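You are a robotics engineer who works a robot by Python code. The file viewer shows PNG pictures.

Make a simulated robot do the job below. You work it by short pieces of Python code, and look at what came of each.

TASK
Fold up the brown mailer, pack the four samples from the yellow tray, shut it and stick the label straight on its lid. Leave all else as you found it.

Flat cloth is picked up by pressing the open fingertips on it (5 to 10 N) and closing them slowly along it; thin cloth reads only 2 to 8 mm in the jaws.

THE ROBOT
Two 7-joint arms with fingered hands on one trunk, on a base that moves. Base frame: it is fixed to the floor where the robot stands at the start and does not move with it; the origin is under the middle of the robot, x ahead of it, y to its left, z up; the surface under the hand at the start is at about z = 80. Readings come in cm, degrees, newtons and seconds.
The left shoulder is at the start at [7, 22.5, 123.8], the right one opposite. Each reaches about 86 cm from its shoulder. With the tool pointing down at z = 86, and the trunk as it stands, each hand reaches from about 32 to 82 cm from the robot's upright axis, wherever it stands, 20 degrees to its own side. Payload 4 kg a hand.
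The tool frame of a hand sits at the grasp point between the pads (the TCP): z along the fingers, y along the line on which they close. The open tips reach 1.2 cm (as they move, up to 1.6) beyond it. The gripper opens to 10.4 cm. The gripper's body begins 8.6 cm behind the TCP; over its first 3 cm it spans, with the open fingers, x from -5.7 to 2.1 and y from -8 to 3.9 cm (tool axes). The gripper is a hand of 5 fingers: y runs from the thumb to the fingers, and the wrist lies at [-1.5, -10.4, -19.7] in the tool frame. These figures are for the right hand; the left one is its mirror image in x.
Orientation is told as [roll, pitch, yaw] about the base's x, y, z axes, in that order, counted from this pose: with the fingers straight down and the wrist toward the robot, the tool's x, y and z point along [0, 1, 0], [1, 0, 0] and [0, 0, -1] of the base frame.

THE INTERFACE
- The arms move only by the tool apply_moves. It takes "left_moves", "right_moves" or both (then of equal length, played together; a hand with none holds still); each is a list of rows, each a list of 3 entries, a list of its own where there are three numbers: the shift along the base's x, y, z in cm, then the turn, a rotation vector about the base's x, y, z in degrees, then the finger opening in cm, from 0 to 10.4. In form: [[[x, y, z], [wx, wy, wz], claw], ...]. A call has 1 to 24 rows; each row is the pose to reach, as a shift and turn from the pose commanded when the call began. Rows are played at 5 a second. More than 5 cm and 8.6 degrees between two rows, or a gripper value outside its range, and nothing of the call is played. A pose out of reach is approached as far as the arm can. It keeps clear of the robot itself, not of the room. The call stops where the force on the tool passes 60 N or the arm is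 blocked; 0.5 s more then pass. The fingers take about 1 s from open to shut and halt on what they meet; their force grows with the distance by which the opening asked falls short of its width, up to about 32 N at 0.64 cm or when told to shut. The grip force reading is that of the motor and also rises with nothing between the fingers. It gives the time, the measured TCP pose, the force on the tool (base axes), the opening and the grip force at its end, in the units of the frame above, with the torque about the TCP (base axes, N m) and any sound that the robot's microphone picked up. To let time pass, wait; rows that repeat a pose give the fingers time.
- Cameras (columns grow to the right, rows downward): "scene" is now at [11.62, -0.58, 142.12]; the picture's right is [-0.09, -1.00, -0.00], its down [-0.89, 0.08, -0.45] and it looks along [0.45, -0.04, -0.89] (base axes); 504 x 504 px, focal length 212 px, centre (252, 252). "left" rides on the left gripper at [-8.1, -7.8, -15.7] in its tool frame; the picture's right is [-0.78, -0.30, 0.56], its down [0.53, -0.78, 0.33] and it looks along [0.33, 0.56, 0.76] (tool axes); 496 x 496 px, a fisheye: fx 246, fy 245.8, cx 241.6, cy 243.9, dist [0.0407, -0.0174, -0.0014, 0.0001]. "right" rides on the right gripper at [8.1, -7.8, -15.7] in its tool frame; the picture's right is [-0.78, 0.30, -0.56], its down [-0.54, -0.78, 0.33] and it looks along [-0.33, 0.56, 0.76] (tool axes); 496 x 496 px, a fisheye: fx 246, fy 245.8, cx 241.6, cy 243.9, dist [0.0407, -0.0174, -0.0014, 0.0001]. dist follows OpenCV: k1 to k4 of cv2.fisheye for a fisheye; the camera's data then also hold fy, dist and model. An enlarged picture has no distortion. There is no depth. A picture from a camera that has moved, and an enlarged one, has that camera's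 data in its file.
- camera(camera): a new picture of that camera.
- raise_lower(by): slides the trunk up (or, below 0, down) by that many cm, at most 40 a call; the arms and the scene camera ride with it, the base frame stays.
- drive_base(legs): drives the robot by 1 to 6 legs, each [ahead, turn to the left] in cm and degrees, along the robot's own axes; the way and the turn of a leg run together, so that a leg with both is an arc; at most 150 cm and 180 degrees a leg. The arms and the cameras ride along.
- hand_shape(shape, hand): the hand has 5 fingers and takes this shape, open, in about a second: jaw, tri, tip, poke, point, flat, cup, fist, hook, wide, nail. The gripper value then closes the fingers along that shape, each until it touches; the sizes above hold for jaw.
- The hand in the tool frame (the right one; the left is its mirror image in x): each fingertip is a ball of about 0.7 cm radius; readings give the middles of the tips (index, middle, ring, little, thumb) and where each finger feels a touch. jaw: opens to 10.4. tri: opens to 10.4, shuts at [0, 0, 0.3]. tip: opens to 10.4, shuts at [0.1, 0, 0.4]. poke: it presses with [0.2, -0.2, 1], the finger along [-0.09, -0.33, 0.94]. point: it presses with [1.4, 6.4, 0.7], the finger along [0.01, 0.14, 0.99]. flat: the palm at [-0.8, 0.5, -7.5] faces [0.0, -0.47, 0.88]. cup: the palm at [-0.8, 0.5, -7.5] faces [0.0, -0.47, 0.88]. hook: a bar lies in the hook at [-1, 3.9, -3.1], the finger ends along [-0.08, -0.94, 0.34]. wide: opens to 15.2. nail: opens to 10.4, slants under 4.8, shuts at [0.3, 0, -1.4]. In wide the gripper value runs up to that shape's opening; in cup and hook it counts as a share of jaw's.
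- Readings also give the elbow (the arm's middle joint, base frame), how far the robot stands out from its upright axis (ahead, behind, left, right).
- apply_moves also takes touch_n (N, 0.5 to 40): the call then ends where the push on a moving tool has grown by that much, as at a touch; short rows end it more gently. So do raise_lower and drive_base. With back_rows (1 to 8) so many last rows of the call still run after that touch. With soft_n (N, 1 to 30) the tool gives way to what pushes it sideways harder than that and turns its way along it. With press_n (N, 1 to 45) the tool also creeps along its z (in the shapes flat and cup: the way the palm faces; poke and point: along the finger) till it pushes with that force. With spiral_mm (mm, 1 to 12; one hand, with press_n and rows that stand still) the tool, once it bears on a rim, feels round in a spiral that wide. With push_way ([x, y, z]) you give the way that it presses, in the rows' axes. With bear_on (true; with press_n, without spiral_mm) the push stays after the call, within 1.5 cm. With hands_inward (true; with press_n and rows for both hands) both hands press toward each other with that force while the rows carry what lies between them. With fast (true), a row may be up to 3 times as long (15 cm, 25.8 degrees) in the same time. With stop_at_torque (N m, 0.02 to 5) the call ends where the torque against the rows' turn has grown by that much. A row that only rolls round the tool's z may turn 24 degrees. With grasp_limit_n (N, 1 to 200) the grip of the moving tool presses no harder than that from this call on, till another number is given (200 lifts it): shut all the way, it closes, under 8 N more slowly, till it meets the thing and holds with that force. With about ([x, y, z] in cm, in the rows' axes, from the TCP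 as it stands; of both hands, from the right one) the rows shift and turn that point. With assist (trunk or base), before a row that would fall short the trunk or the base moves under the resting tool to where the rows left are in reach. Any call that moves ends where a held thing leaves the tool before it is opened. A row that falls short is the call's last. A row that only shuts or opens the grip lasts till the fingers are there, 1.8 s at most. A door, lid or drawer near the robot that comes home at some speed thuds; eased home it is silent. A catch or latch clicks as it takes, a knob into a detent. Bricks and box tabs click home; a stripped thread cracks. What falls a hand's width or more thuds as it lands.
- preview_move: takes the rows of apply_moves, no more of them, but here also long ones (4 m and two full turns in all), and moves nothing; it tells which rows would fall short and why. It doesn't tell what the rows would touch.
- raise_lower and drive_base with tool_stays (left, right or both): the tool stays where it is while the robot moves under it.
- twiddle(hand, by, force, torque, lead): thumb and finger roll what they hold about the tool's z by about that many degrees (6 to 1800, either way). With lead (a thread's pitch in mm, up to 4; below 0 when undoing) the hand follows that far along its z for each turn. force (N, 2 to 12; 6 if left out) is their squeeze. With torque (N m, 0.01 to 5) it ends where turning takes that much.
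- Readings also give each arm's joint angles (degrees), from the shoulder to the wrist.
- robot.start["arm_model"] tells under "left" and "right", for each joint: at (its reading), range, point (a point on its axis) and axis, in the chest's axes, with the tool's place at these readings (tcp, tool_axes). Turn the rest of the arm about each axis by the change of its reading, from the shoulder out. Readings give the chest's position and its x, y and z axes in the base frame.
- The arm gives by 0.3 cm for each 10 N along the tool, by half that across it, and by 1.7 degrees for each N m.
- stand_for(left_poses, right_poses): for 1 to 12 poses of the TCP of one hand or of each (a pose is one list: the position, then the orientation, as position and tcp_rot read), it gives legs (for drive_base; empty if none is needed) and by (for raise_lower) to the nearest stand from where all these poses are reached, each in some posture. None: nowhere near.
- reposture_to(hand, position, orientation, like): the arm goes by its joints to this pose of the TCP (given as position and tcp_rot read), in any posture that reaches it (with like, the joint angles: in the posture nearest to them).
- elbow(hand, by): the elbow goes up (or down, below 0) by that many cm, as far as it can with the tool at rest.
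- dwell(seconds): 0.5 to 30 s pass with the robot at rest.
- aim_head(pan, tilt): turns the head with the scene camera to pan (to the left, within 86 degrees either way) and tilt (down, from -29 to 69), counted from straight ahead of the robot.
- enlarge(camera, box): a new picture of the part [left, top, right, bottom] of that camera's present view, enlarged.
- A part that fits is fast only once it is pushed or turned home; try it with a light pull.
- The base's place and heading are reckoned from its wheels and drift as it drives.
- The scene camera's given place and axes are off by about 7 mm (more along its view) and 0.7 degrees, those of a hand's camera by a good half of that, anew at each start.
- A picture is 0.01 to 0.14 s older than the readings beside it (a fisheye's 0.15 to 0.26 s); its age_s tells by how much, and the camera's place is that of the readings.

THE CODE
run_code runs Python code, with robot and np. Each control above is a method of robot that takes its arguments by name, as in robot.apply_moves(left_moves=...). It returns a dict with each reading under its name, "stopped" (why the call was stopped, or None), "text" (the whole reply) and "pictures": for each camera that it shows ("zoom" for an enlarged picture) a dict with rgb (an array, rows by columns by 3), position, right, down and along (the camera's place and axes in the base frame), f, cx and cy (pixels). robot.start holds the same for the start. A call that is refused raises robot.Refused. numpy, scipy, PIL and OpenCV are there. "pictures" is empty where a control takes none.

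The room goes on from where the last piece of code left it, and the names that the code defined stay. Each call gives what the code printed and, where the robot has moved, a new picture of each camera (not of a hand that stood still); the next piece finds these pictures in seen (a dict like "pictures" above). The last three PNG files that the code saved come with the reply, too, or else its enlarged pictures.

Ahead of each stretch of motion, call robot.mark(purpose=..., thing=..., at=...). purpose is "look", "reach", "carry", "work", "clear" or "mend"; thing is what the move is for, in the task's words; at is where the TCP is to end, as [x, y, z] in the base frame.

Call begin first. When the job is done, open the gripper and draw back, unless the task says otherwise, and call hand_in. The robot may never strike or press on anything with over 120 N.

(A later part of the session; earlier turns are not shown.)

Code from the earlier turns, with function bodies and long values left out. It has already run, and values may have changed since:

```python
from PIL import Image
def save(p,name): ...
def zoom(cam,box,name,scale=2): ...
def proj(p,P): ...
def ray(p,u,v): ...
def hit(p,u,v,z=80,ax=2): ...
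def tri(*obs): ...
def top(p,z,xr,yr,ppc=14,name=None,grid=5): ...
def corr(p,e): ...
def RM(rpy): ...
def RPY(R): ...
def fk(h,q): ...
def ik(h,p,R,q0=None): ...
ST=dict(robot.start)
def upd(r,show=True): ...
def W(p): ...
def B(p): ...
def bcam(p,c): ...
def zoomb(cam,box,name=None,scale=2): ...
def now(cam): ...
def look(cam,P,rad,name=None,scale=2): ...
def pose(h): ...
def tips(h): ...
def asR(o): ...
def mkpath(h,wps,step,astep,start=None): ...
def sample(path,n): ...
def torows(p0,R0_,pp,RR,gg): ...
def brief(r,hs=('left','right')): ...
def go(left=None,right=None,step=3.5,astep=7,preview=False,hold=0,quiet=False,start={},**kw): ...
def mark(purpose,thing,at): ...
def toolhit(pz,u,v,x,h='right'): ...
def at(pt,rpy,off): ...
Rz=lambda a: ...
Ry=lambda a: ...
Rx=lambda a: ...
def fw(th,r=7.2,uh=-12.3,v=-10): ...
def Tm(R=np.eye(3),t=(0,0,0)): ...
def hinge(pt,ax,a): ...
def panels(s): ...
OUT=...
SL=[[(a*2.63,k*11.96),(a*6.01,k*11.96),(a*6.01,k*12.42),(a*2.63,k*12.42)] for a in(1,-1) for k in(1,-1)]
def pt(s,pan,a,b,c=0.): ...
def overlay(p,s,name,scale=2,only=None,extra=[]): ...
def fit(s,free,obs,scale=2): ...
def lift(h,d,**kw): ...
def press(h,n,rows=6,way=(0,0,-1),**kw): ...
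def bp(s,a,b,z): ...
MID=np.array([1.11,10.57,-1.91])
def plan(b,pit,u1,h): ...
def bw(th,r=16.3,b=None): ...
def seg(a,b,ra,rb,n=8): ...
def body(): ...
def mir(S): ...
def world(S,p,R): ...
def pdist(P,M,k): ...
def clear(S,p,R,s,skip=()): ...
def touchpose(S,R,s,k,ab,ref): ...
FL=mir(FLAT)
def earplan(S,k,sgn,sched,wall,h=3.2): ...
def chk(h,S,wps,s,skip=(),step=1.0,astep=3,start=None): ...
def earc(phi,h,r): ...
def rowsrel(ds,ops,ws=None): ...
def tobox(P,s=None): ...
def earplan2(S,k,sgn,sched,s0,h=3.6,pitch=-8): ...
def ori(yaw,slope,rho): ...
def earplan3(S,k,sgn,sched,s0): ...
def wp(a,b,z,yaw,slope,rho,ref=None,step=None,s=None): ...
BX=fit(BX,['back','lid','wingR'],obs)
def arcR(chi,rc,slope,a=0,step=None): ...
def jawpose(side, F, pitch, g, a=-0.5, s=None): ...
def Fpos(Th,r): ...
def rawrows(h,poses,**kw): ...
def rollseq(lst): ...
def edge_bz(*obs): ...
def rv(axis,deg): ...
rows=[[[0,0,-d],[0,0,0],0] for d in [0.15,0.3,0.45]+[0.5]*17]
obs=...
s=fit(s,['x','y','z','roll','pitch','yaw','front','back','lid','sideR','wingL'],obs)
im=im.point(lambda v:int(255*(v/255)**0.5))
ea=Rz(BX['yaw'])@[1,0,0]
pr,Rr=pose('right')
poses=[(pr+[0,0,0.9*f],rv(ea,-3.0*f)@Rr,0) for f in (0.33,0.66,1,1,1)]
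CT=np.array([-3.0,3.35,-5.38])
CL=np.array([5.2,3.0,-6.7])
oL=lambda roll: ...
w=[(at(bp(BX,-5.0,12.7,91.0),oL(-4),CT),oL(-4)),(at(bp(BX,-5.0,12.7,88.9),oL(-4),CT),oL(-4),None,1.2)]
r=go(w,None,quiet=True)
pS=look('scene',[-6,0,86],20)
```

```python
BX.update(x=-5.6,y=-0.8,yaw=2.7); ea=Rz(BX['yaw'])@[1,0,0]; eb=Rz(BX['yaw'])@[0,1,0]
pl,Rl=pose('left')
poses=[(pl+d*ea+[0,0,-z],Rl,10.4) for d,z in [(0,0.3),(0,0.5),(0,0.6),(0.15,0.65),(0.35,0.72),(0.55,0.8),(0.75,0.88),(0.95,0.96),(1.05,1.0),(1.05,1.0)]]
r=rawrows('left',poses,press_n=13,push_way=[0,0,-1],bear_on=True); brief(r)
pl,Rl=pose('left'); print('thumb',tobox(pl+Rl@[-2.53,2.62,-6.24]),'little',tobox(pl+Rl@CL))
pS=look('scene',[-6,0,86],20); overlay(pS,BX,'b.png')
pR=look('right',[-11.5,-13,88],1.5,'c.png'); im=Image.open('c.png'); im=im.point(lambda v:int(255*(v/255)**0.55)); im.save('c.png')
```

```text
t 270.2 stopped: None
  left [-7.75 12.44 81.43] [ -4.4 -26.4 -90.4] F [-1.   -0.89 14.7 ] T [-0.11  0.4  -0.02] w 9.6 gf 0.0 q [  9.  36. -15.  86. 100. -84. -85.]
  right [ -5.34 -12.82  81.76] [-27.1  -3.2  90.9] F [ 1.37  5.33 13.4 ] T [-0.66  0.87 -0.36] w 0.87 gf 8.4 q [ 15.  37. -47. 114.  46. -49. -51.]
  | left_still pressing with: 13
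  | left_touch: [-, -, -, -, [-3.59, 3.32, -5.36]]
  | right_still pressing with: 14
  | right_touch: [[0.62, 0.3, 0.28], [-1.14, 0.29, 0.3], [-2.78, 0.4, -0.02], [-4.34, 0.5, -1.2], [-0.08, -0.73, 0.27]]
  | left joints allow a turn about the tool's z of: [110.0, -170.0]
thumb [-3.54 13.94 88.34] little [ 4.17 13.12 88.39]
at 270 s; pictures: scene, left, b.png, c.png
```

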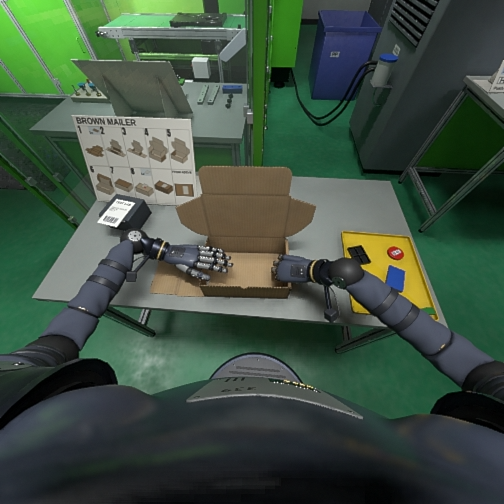

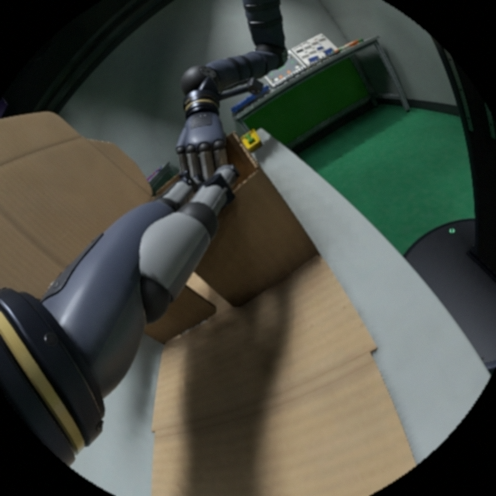

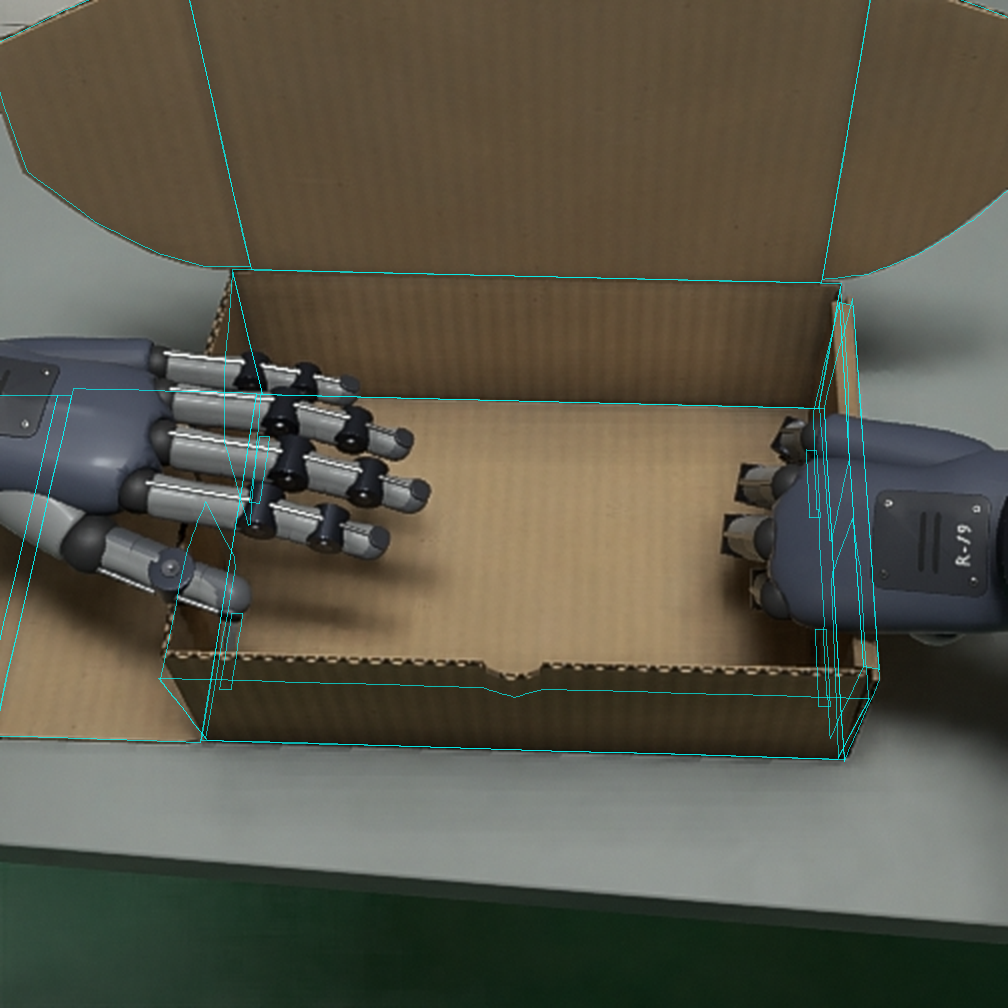

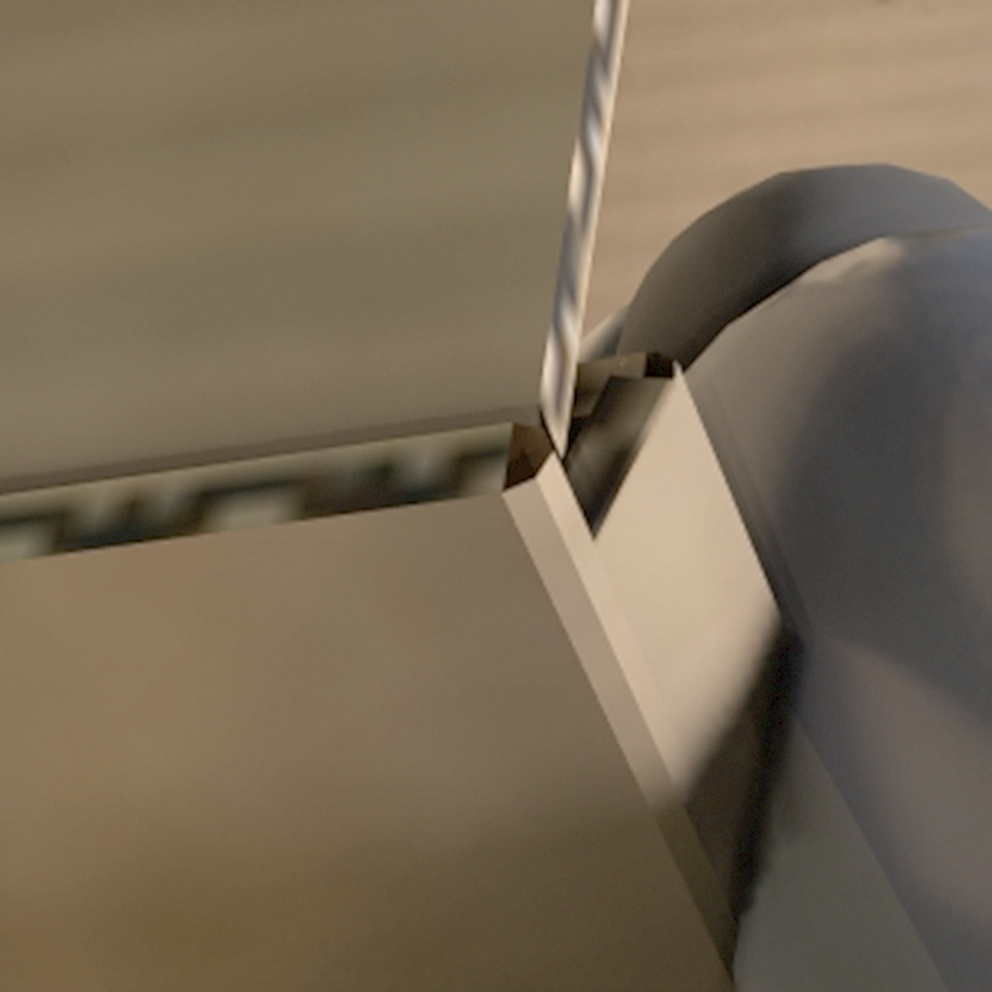

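```python
pl,Rl=pose('left'); cl=pl+Rl@CL
seq=[(3,0,0,0),(6,0,0,0),(9,0,0,0),(11,0,0.05,0),(12,0.2,0.15,0.1),(13,0.45,0.3,0.2),(14,0.7,0.45,0.3),(14.5,0.95,0.6,0.4),(14.5,1.15,0.7,0.45),(14.5,1.2,0.72,0.45),(12.5,1.2,0.72,0.45),(10.5,1.2,0.72,0.45),(10.5,1.2,0.72,0.45)]
poses=[(at(cl-d*ea-bb*eb+[0,0,-z],rv(eb,ro)@Rl,CL),rv(eb,ro)@Rl,10.4) for ro,d,z,bb in seq]
r=rawrows('left',poses,press_n=14,push_way=[0,0,-1],bear_on=True); brief(r)
pl,Rl=pose('left'); print('thumb',tobox(pl+Rl@CT),'little',tobox(pl+Rl@CL))
s=dict(BX); s.update(front=90,back=90)
pS=look('scene',[-6,0,88],22); overlay(pS,s,'b.png')
pR=look('right',[-11.5,-13,88],1.5,'c.png'); im=Image.open('c.png'); im=im.point(lambda v:int(255*(v/255)**0.55)); im.save('c.png')
```

```text
t 273.3 stopped: None
  left [-10.19  11.87  81.34] [-14.1 -26.3 -86.2] F [-1.48  0.12 12.6 ] T [ 0.03 -0.54  0.04] w 9.6 gf 0.0 q [  9.  36. -17.  86. 101. -86. -79.]
  right [ -5.35 -12.82  81.73] [-27.3  -3.2  90.8] F [ 2.14  5.95 14.6 ] T [-0.68  0.93 -0.34] w 0.83 gf 8.7 q [ 15.  37. -47. 114.  46. -49. -51.]
  | left_still pressing with: 14
  | left_touch: [-, -, -, [5.23, 2.3, -7.49], [-3.12, 2.8, -5.5]]
  | right_still pressing with: 14
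  | right_touch: [[0.59, 0.25, 0.32], [-1.09, 0.32, 0.31], [-2.82, 0.37, 0.01], [-4.36, 0.59, -1.17], [-0.13, -0.64, 0.35]]
  | left joints allow a turn about the tool's z of: [110.0, -150.0]
thumb [-5.58 12.47 88.16] little [ 2.7  12.63 87.36]
at 273 s; pictures: scene, left, b.png, c.png
```

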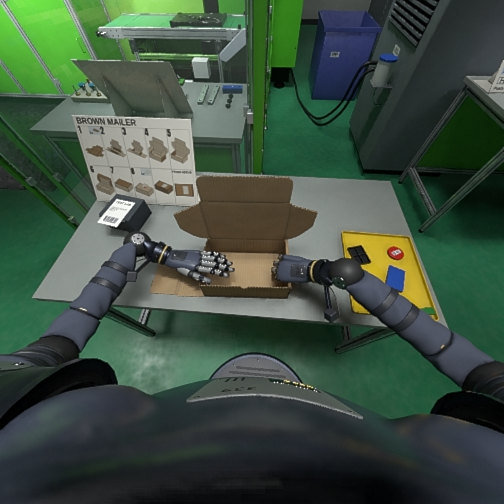

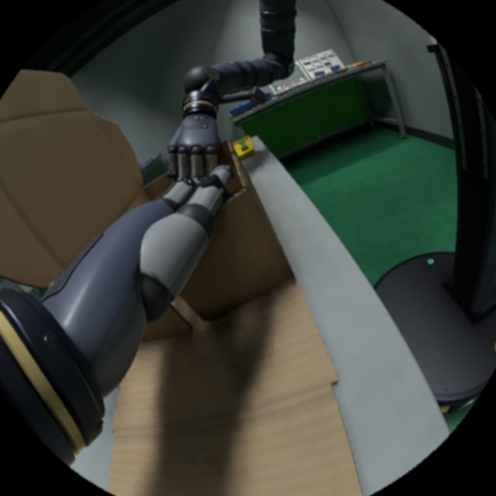

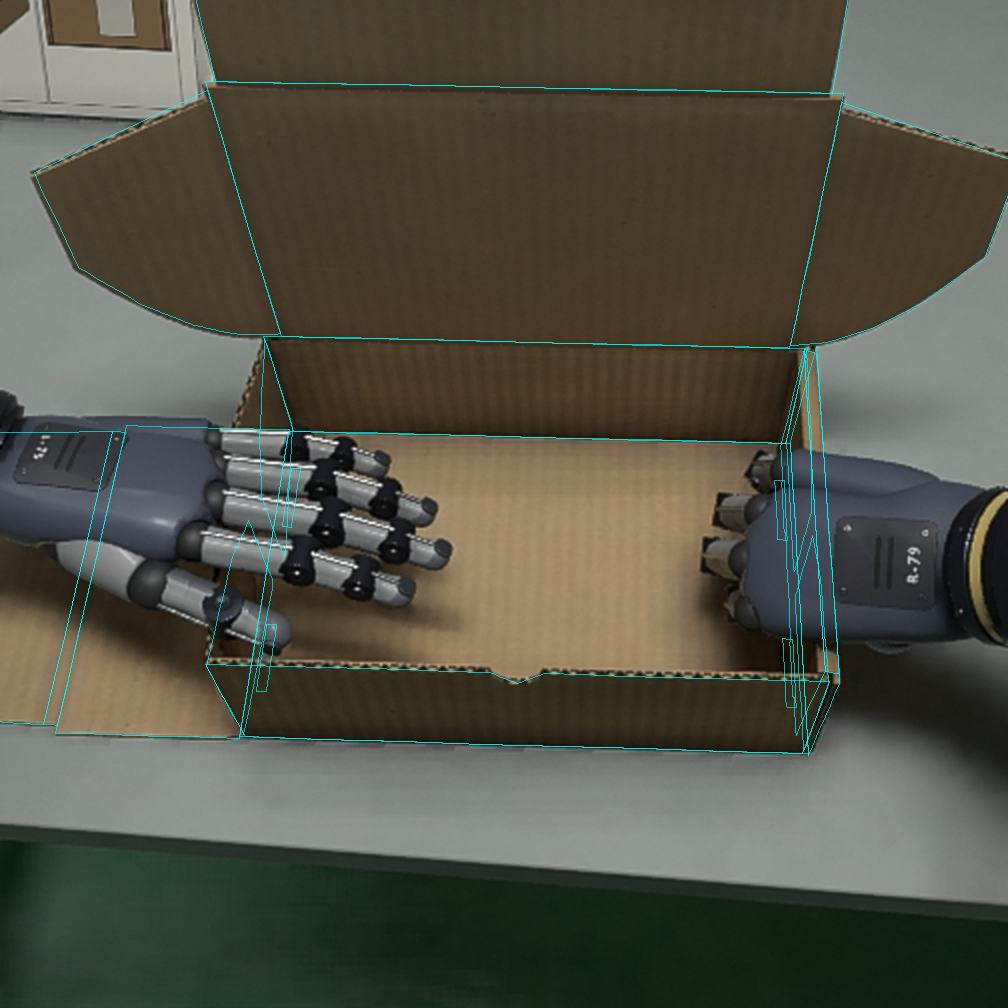

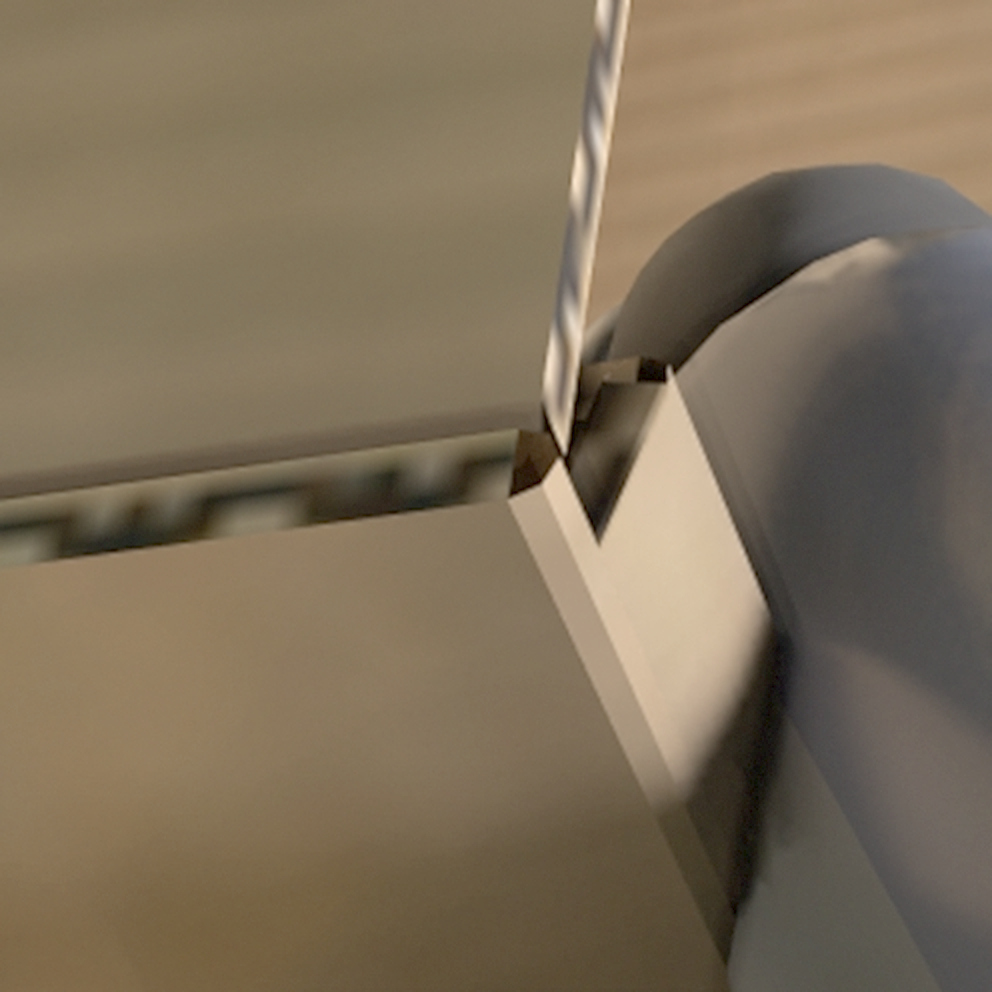

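```python
mark('work','right inner wall of the mailer',pose('right')[0])
r=robot.apply_moves(right_moves=[[[0,0,0],[0,0,0],0]]*8,press_n=40,push_way=[0,0,-1]); upd(r,False); brief(r,['right'])
pR=look('right',[-11.5,-13,88],1.5,'c.png'); im=Image.open('c.png'); im=im.point(lambda v:int(255*(v/255)**0.55)); im.save('c.png')
```

```text
t 275.4 stopped: None
  right [ -5.52 -12.74  81.48] [-27.4  -3.9  90.6] F [-0.26  2.52 38.6 ] T [-0.62  1.33 -0.4 ] w 0.92 gf 8.8 q [ 15.  37. -47. 114.  46. -48. -52.]
  | left_mean force: [0.34, 0.47, 13.83]
  | left_still pressing with: 14
  | left_touch: [-, -, -, [5.19, 2.14, -7.44], [-3.14, 2.78, -5.61]]
  | right_mean force: [0.31, 2.08, 34.98]
  | right_touch: [[0.86, 0.62, 0.91], [-1.16, 0.18, 0.31], -, [-4.29, 0.5, -1.18], [-0.14, -0.86, 0.33]]
  | right joints allow a turn about the tool's z of: [70.0, -230.0]
  | heard: click, click
at 275 s; pictures: scene, c.png
```

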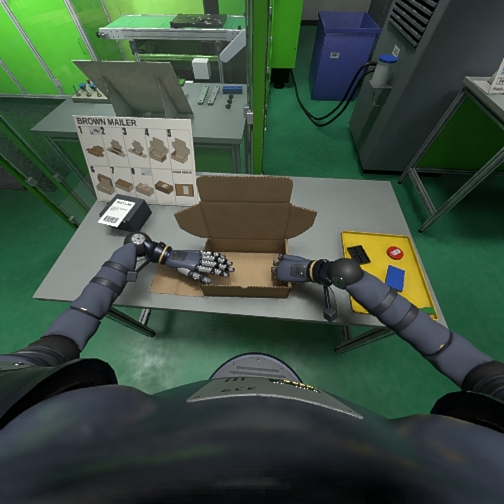

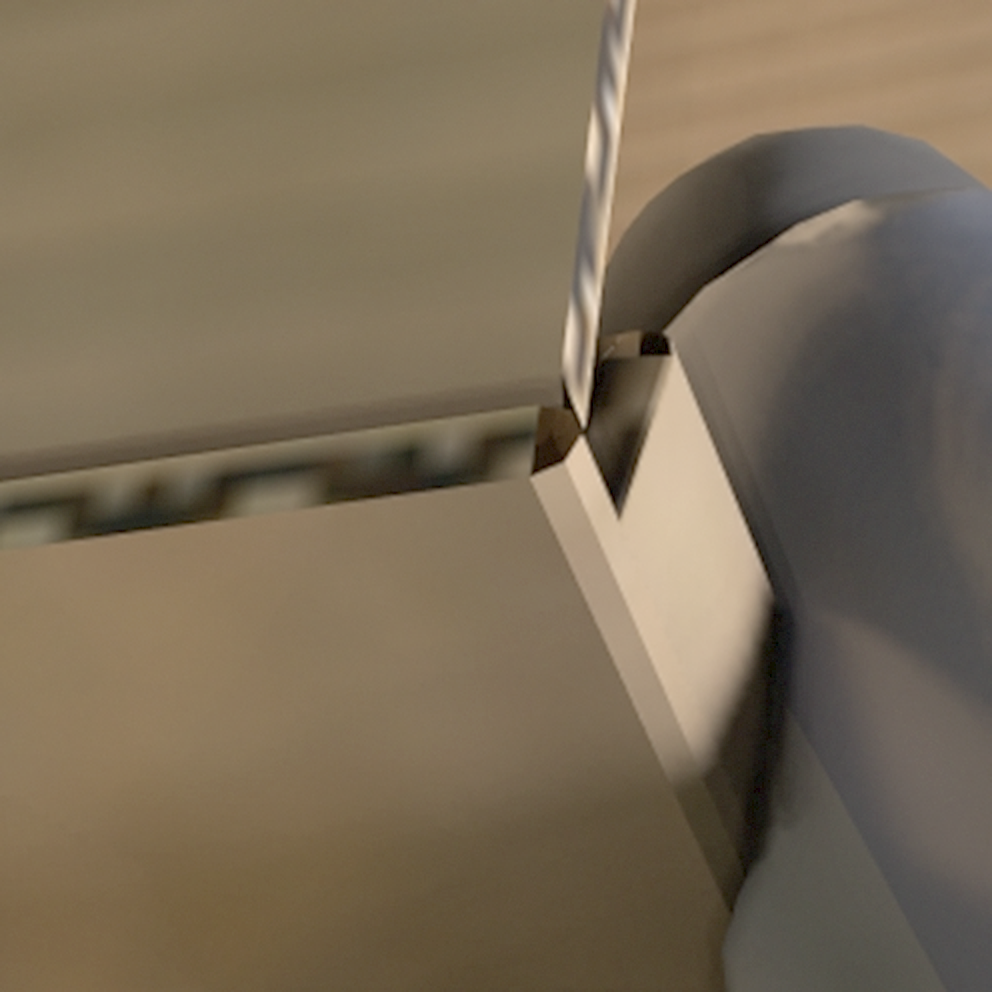

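```python
BX.update(front=90,back=90,sideR=90,spR=82,inR=98,lid=0)
r=robot.apply_moves(right_moves=[[[0,0,0.3],[0,0,0],0]]*3,press_n=28,push_way=[0,0,-1],grasp_limit_n=26,bear_on=True); upd(r,False); brief(r,['right'])
pl,Rl=pose('left'); ct=pl+Rl@CT
poses=[(at(ct-1.0*f*eb,Rz(-10*f)@Rl,CT),Rz(-10*f)@Rl,10.4) for f in (0.1,0.3,0.55,0.8,1,1)]
mark('work','left ears of the mailer',poses[-1][0])
r=rawrows('left',poses,press_n=8,push_way=[0,0,-1]); brief(r,['left'])
def wpl(a,b,z,yaw,slope,rho,ref=None,step=None,s=None):
    s=s or BX; o=ori(yaw+s['yaw'],slope,rho); p_=at(bp(s,a,b,z),o,MID if ref is None else ref)
    return (p_,o) if step is None else (p_,o,None,step)
pl,Rl=pose('left')
w1=[(pl+[0,0,3.2],None,None,1.6),wpl(-1.5,10,93.5,-75,12,-8),wpl(2.5,16.2,96.3,-45,15,0)]
w2=[wpl(5.6,17.2,96.3,-38,15,0,step=2),wpl(9.5,17.0,96.1,-38,15,0,step=1.3),wpl(12.3,16.4,95.7,-38,15,0,step=1.1)]
chk('left',FL,w1,BX,skip=('feL','beL'))
r=go(w1+w2,None,preview=True)
```

```text
t 276.4 stopped: None
  right [ -5.37 -12.71  81.73] [-27.4  -3.5  90.7] F [ 0.47  2.51 27.7 ] T [-0.69  1.09 -0.41] w 0.58 gf 25.6 q [ 15.  37. -47. 114.  46. -48. -51.]
  | left_mean force: [0.0, 0.68, 14.18]
  | left_still pressing with: 14
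  | left_touch: [-, -, -, [5.2, 2.11, -7.49], [-3.02, 2.81, -5.52]]
  | right_mean force: [0.22, 2.45, 26.32]
  | right_still pressing with: 28
  | right_touch: [[0.82, 0.36, 0.61], [-1.03, 0.34, 0.17], [-2.71, 0.44, -0.02], [-4.33, 0.45, -1.26], [-0.11, -0.71, 0.27]]
  | right joints allow a turn about the tool's z of: [70.0, -230.0]
t 278.1 stopped: None
  left [-10.05  10.57  81.43] [-14.6 -26.2 -95.9] F [0.12 1.89 6.4 ] T [-0.06 -0.24  0.04] w 9.6 gf 0.1 q [ 16.  33. -22.  81. 100. -93. -82.]
  | left_touch: [-, -, -, [5.21, 2.02, -7.6], [-3.11, 2.61, -5.48]]
  | right_still pressing with: 28
  | right_touch: [[0.77, 0.45, 0.59], [-1.1, 0.25, 0.16], [-2.68, 0.43, -0.01], [-4.31, 0.42, -1.31], [0.01, -0.69, 0.35]]
  | left joints allow a turn about the tool's z of: [110.0, -220.0]
[('front', (1.0, [-10.0, 10.6, 82.3])), ('wingL', (1.4, [-10.0, 10.6, 84.6])), ('back', (4.3, [-10.0, 10.6, 82.3])), ('lid', (4.5, [-10.0, 10.6, 82.3]))]
18 rows; every row is in reach
left fingertips at the last pose, as now bent (base frame): [[50.1, 8.2, 95.8], [52.5, 8.8, 95.4], [53.5, 11.0, 95.7], [53.7, 14.1, 96.4], [45.1, 9.7, 96.9]]
at 278 s; pictures: scene, right, left
```

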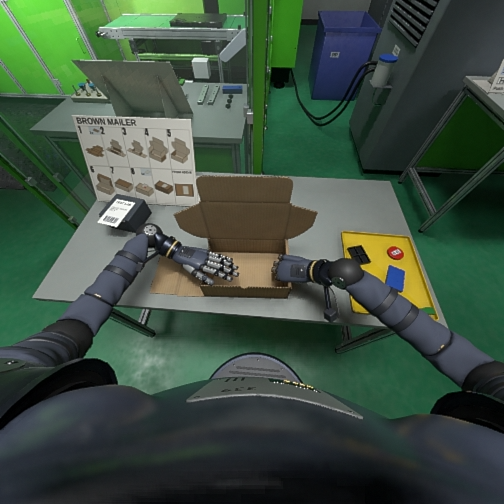

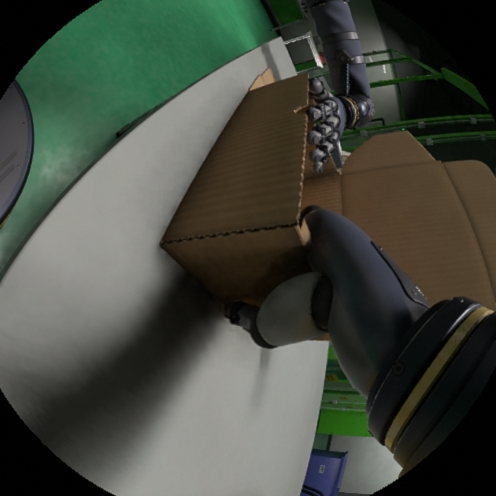

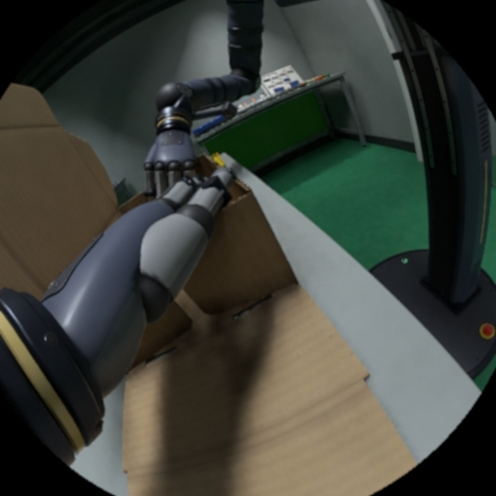

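```python
mark('reach','left wing of the lid',w1[-1][0])
r=go(w1,None)
pS=look('scene',[-6,2,88],26); overlay(pS,BX,'b.png')
pZ=look('left',bp(BX,-4.3,-12.1,80.5),2,'a.png'); im=Image.open('a.png'); im=im.point(lambda v:int(255*(v/255)**0.55)); im.save('a.png')
```

```text
t 281.4 stopped: None
  left [-11.79  21.16  91.44] [ -0.9 -15.5 -41.9] F [ 0.56 -0.16 -0.2 ] T [-0.02  0.01  0.  ] w 9.6 gf 0.0 q [-31.  45.  20. 130.  75. -54. -32.]
  right [ -5.35 -12.74  81.74] [-27.5  -3.9  91. ] F [-2.08 -0.35 28.7 ] T [-0.35  0.97 -0.17] w 0.57 gf 25.8 q [ 15.  38. -47. 114.  47. -47. -52.]
  | right_still pressing with: 28
  | right_touch: [[0.85, 0.39, 0.67], [-1.2, 0.29, 0.21], [-2.67, 0.39, -0.05], [-4.31, 0.48, -1.28], [-0.15, -0.68, 0.19]]
  | left joints allow a turn about the tool's z of: [200.0, -50.0]
at 281 s; pictures: scene, left, b.png, a.png
```

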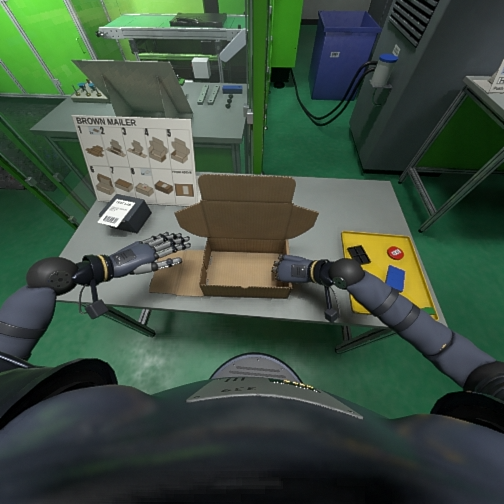

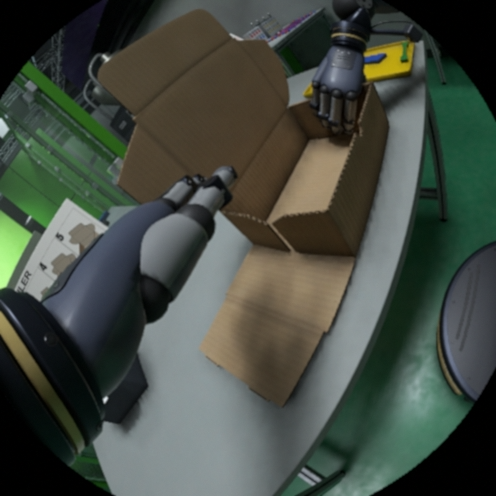

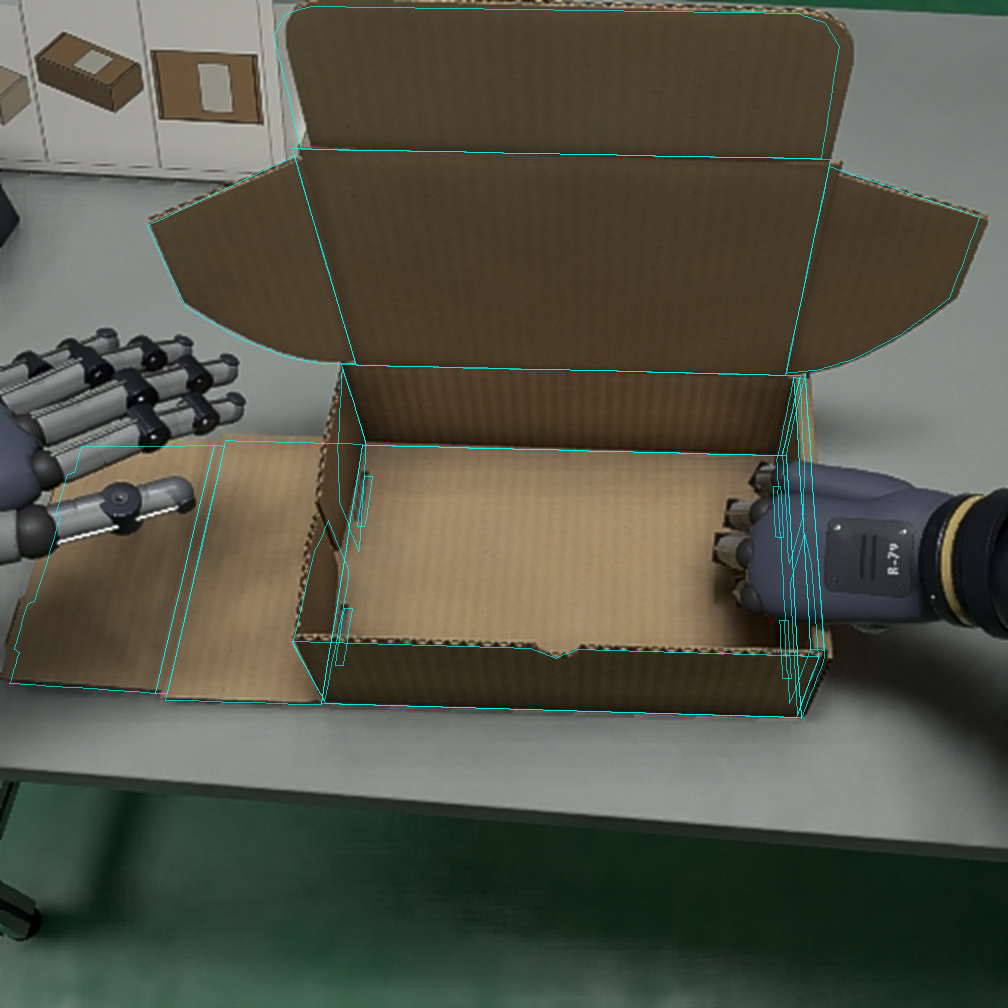

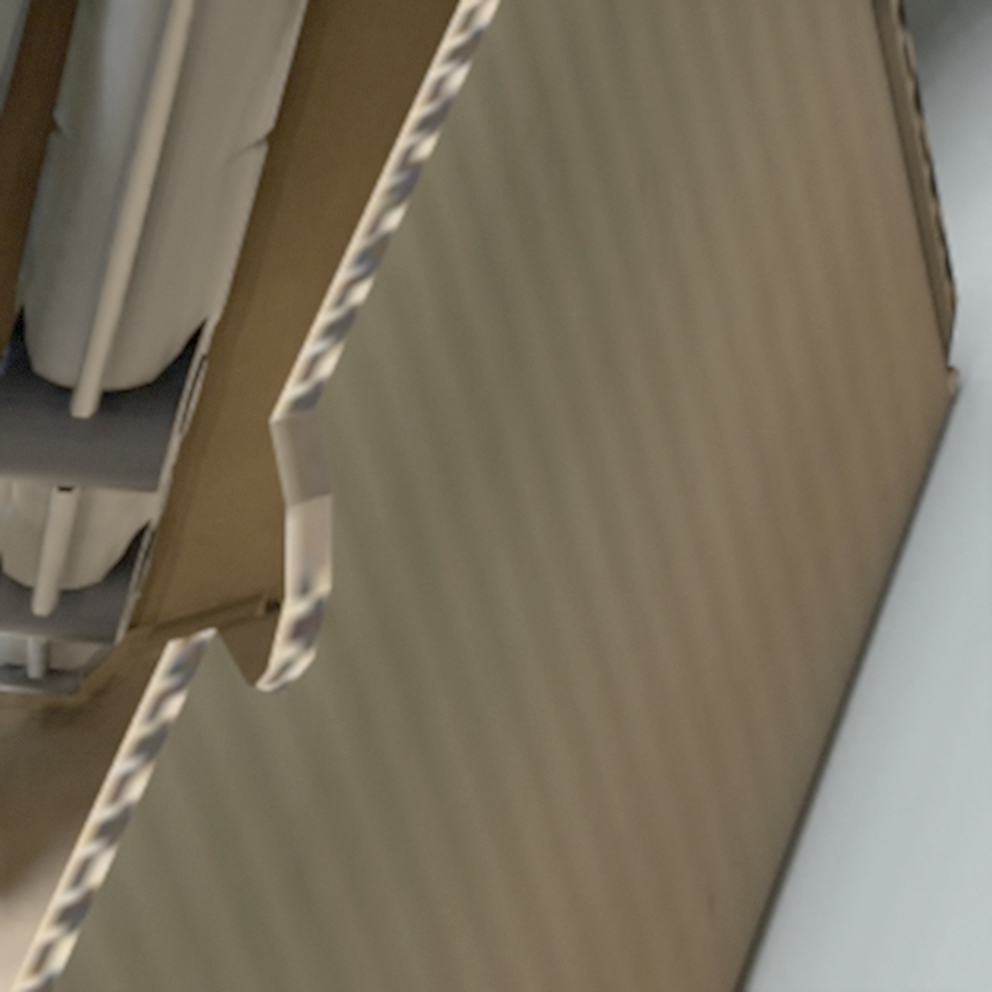

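```python
mark('work','left lid wing of the mailer',w2[-1][0])
r=go(w2,None)
z=look('scene',bp(BX,8,12,92),14,'a.png')
```

```text
t 283.3 stopped: None
  left [-2.85 20.85 91.12] [  0.1 -15.7 -35.2] F [-2.47  1.51  0.1 ] T [-0.09 -0.15  0.01] w 9.6 gf 0.0 q [-10.  44.   5. 121.  63. -55. -20.]
  right [ -5.35 -12.91  81.64] [-27.6  -3.9  91. ] F [ 0.28 -2.2  29.  ] T [-0.24  0.99 -0.18] w 0.57 gf 25.7 q [ 15.  38. -47. 114.  47. -47. -52.]
  | left_touch: [-, [1.5, 11.35, -1.83], -, -, -]
  | right_still pressing with: 28
  | right_touch: [[0.86, 0.4, 0.71], [-1.09, 0.29, 0.2], [-2.73, 0.3, -0.04], [-4.33, 0.42, -1.27], [-0.02, -0.7, 0.29]]
  | left joints allow a turn about the tool's z of: [190.0, -120.0]
at 283 s; pictures: scene, left, a.png
```

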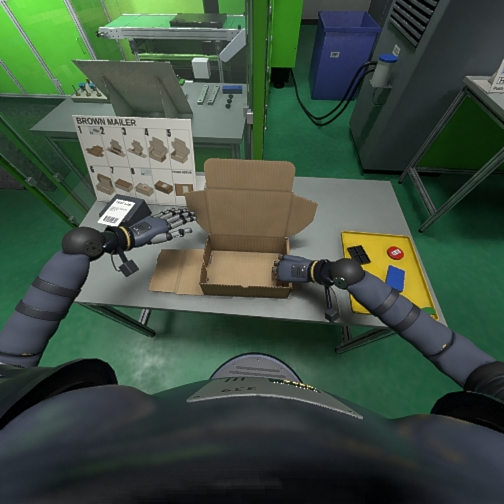

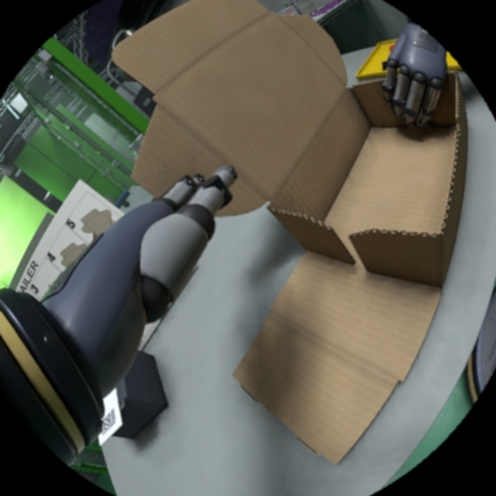

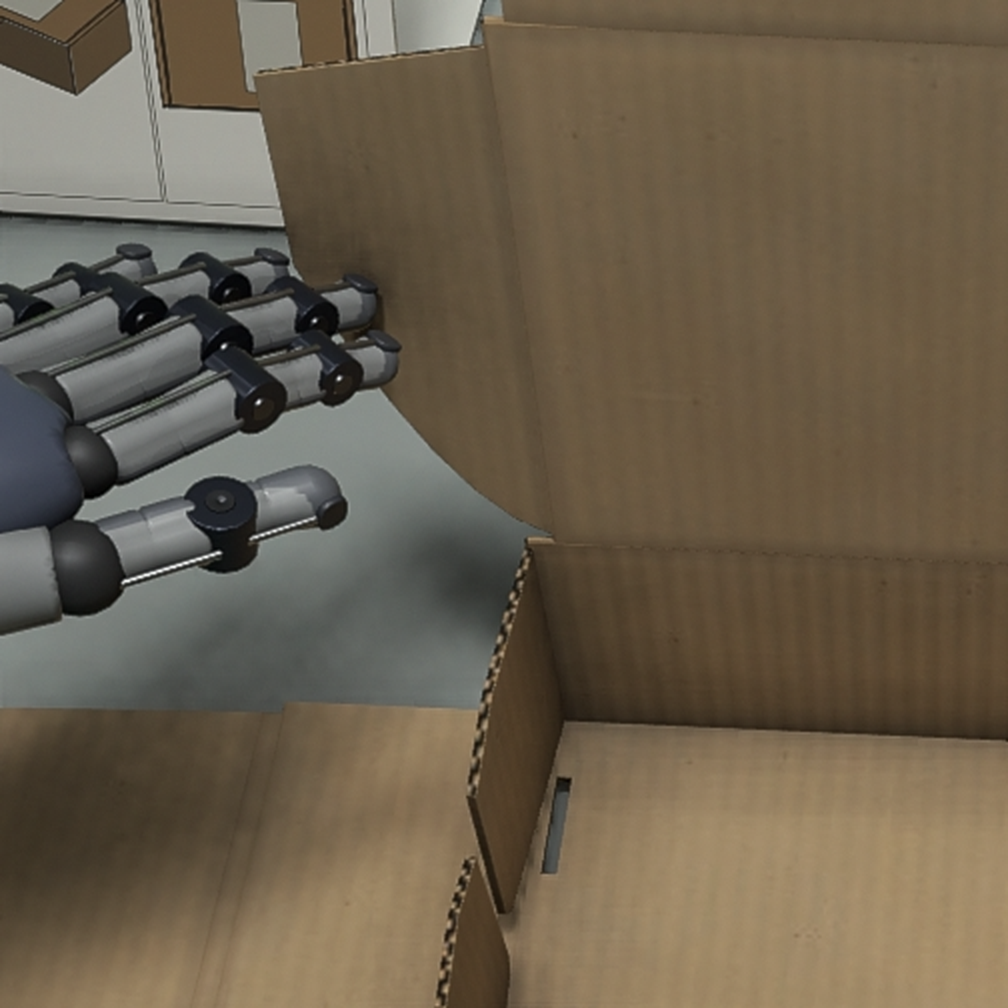

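```python
print(OUT.keys())
print(OUT['wingL'], OUT['lid'], OUT['tuck'])
zs=z
overlay(zs,BX,'ov.png')
```

```text
dict_keys(['floor', 'front', 'back', 'lid', 'tuck', 'feL', 'beL', 'wingL', 'sideL', 'spL', 'inL', 'feR', 'beR', 'wingR', 'sideR', 'spR', 'inR'])
[(16.7, 11.8), (17.1, 13.6), (18.3, 15.4), (20.4, 17.3), (23.4, 19.1), (29.25, 19.1), (32.2, 11.8)] [(16.5, -11.8), (32.65, -11.8), (32.65, 11.8), (16.5, 11.8)] [(32.65, -11.4), (38.7, -11.2), (39.8, -10.5), (40.2, -9.4), (40.2, 9.4), (39.8, 10.5), (38.7, 11.2), (32.65, 11.4)]
at 283 s; pictures: ov.png
```

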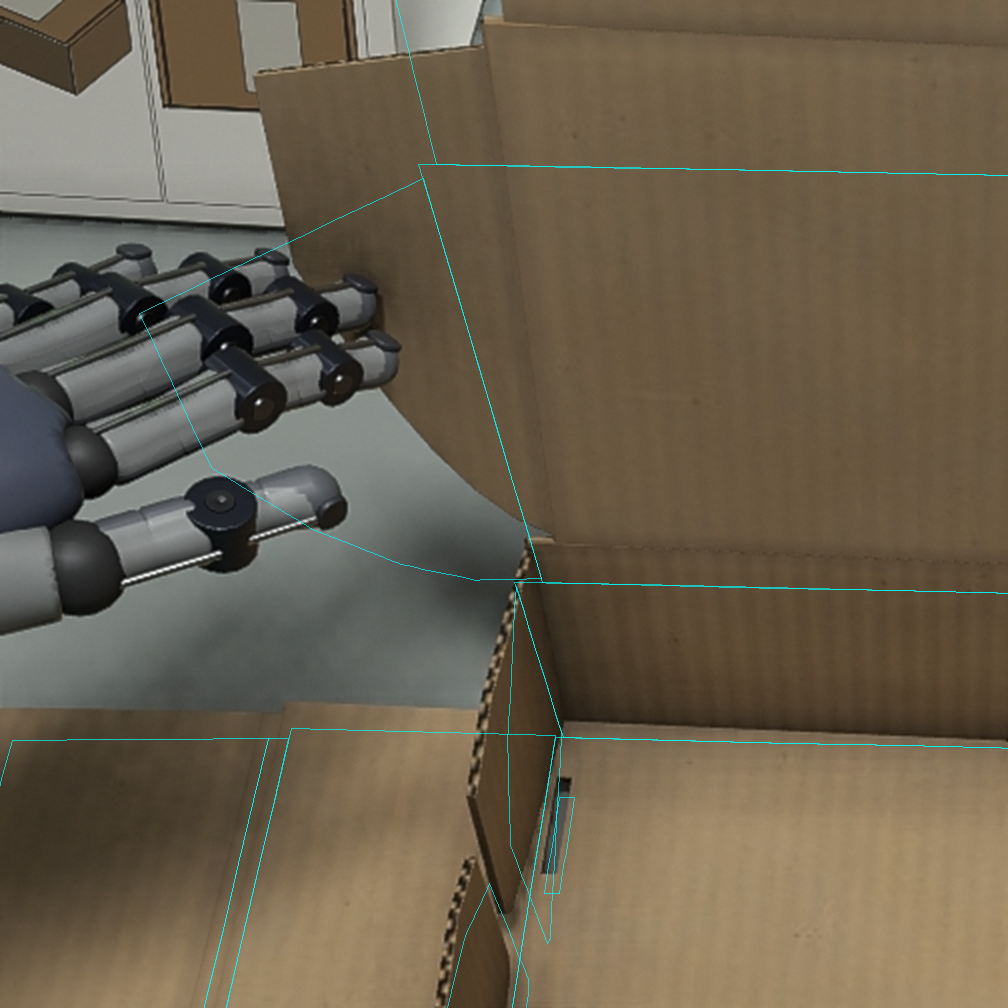

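```python
obs=[(zs,'wingL',29.25,19.1,257,73),(zs,'wingL',32.2,11.8,487,48),(zs,'lid',32.65,11.8,484,22),(zs,'back',16.5,12.6,529,541),(zs,'floor',8.2,12.6,564,721),(zs,'wingL',16.7,11.8,553,539),(zs,'sideL',8.2,21.25,286,703)]
print(OUT['sideL'],OUT['inL'],OUT['beL'],OUT['feL'],OUT['back'],OUT['front'],SL)
s2=fit(BX,['yaw','x','back','lid','wingL'],obs)
overlay(zs,s2,'ov.png')
```

```text
[(-8.28, 12.85), (-8.28, 21.25), (8.28, 21.25), (8.28, 12.85)] [(-7.9, 21.9), (-7.6, 29.95), (-5.8, 29.95), (-5.6, 30.3), (-2.9, 30.3), (-2.7, 29.95), (2.7, 29.95), (2.9, 30.3), (5.6, 30.3), (5.8, 29.95), (7.6, 29.95), (7.9, 21.9)] [(8.5, 12.6), (8.5, 19.9), (8.87, 20.22), (14.68, 20.22), (15.95, 17.75), (16.3, 12.6)] [(-8.5, 12.6), (-8.5, 19.9), (-8.87, 20.22), (-14.68, 20.22), (-15.95, 17.75), (-16.3, 12.6)] [(8.2, -12.6), (16.5, -12.6), (16.5, 12.6), (8.2, 12.6)] [(-8.2, -12.6), (-16.5, -12.6), (-16.5, -1.1), (-15.4, 0), (-16.5, 1.1), (-16.5, 12.6), (-8.2, 12.6)] [[(2.63, 11.96), (6.01, 11.96), (6.01, 12.42), (2.63, 12.42)], [(2.63, -11.96), (6.01, -11.96), (6.01, -12.42), (2.63, -12.42)], [(-2.63, 11.96), (-6.01, 11.96), (-6.01, 12.42), (-2.63, 12.42)], [(-2.63, -11.96), (-6.01, -11.96), (-6.01, -12.42), (-2.63, -12.42)]]
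{'yaw': 1.44, 'x': -5.2, 'back': 84.56, 'lid': -8.5, 'wingL': -22.88} res cm [0.31 0.38 0.29 0.04 0.28 0.11 0.57]
at 283 s; pictures: ov.png
```

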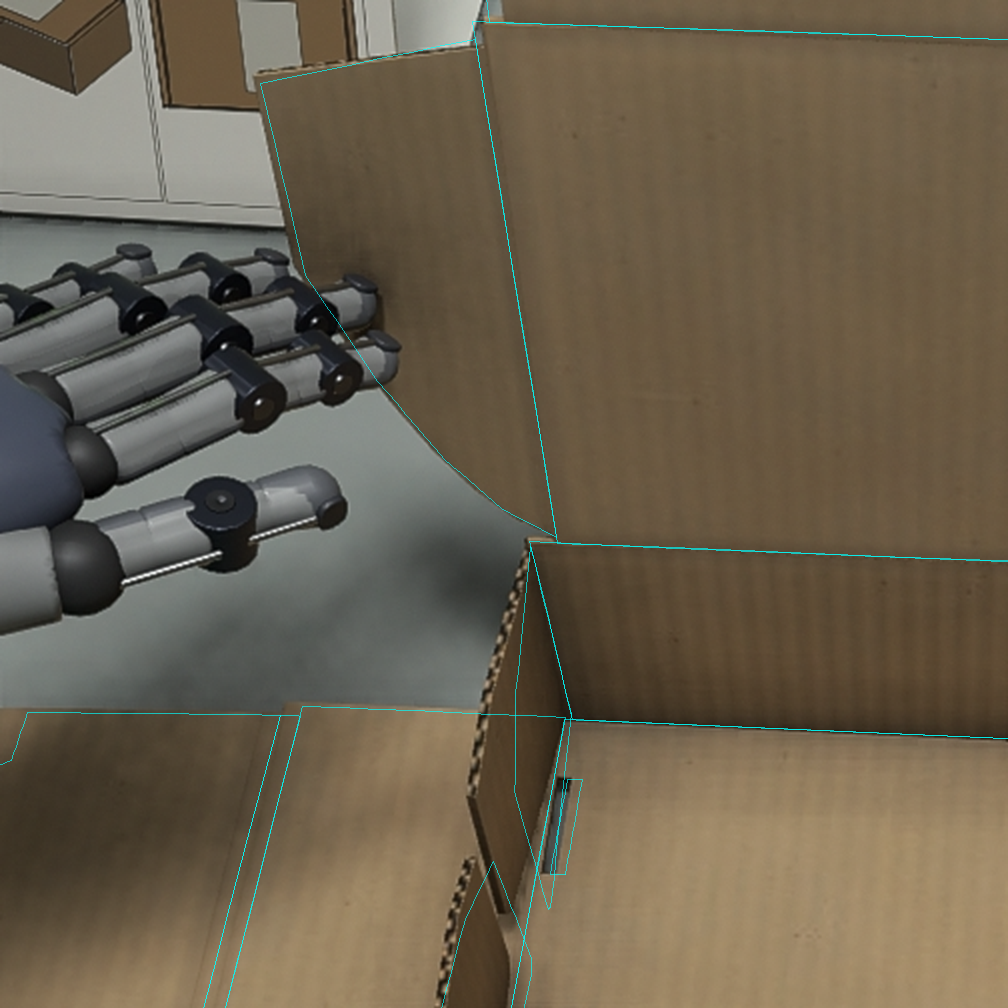

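```python
import linecache
pr,Rr=pose('right'); c=bp(BX,0,-12.85,80.1)
def tipR(deg): 
    Q=rv(ea,deg); return (c+Q@(pr-c),Q@Rr)
wl=[wpl(8.0,19.0,95.5,-42,16,0),wpl(3.5,26,93,-62,20,0),wpl(0.5,32,88,-83,25,0),wpl(0,32.6,85,-90,26,0)]
s=dict(BX); s.update(wingL=-5,roll=4.5,z=1.0)
chk('left',FL,wl,s,skip=('wingL',))
go(wl,[tipR(3.5)],preview=True)
```

```text
[('inL', (2.3, [-8.7, 42.1, 82.3])), ('lid', (4.1, [-3.3, 21.1, 91.1])), ('table', (4.2, [-8.7, 42.1, 82.3])), ('back', (6.0, [-3.3, 21.1, 91.1])), ('beL', (6.2, [-3.3, 21.1, 91.1]))]
9 rows; every row is in reach
left fingertips at the last pose, as now bent (base frame): [[42.1, 28.6, 85.4], [43.9, 27.1, 84.8], [46.3, 27.5, 85.3], [48.9, 29.1, 86.4], [40.0, 33.3, 87.3]]
right fingertips at the last pose, as now bent (base frame): [[33.9, -16.0, 79.8], [35.4, -16.2, 80.5], [36.7, -16.5, 81.5], [37.3, -16.9, 83.4], [34.1, -17.9, 79.9]]
at 283 s; pictures: scene
```

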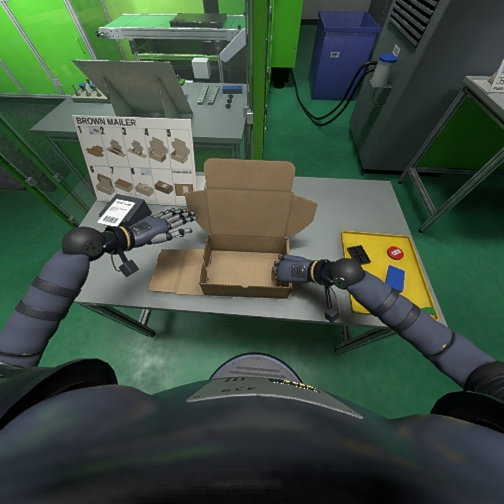

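```python
mark('reach','left side flap of the mailer',wpl(0,27.2,81.5,-90,22,0)[0])
r=go(wl,[tipR(3.5)],step=3.0)
pS=look('scene',[-5,6,88],28,'a.png')
pL=look('left',bp(BX,0,27,82),10,'b.png')
```

```text
t 285.7 stopped: None
  left [-8.71 42.05 82.08] [  0.1  -4.4 -87.5] F [ 0.15 -0.58 -0.1 ] T [ 0.02 -0.    0.  ] w 9.6 gf 0.1 q [  10.   57.   -6.   66.   98.  -93. -106.]
  right [ -5.36 -12.91  81.7 ] [-27.5  -7.6  91.1] F [-3.16 -2.5  28.  ] T [-0.31  0.86 -0.15] w 0.56 gf 26.3 q [ 14.  39. -46. 113.  52. -43. -55.]
  | right_touch: [[0.75, 0.4, 0.63], [-1.15, 0.26, 0.2], [-2.71, 0.32, -0.05], [-4.24, 0.44, -1.32], [0.09, -0.71, 0.3]]
  | left joints allow a turn about the tool's z of: [80.0, -330.0]
  | right joints allow a turn about the tool's z of: [70.0, -230.0]
at 286 s; pictures: scene, right, left, a.png, b.png
```

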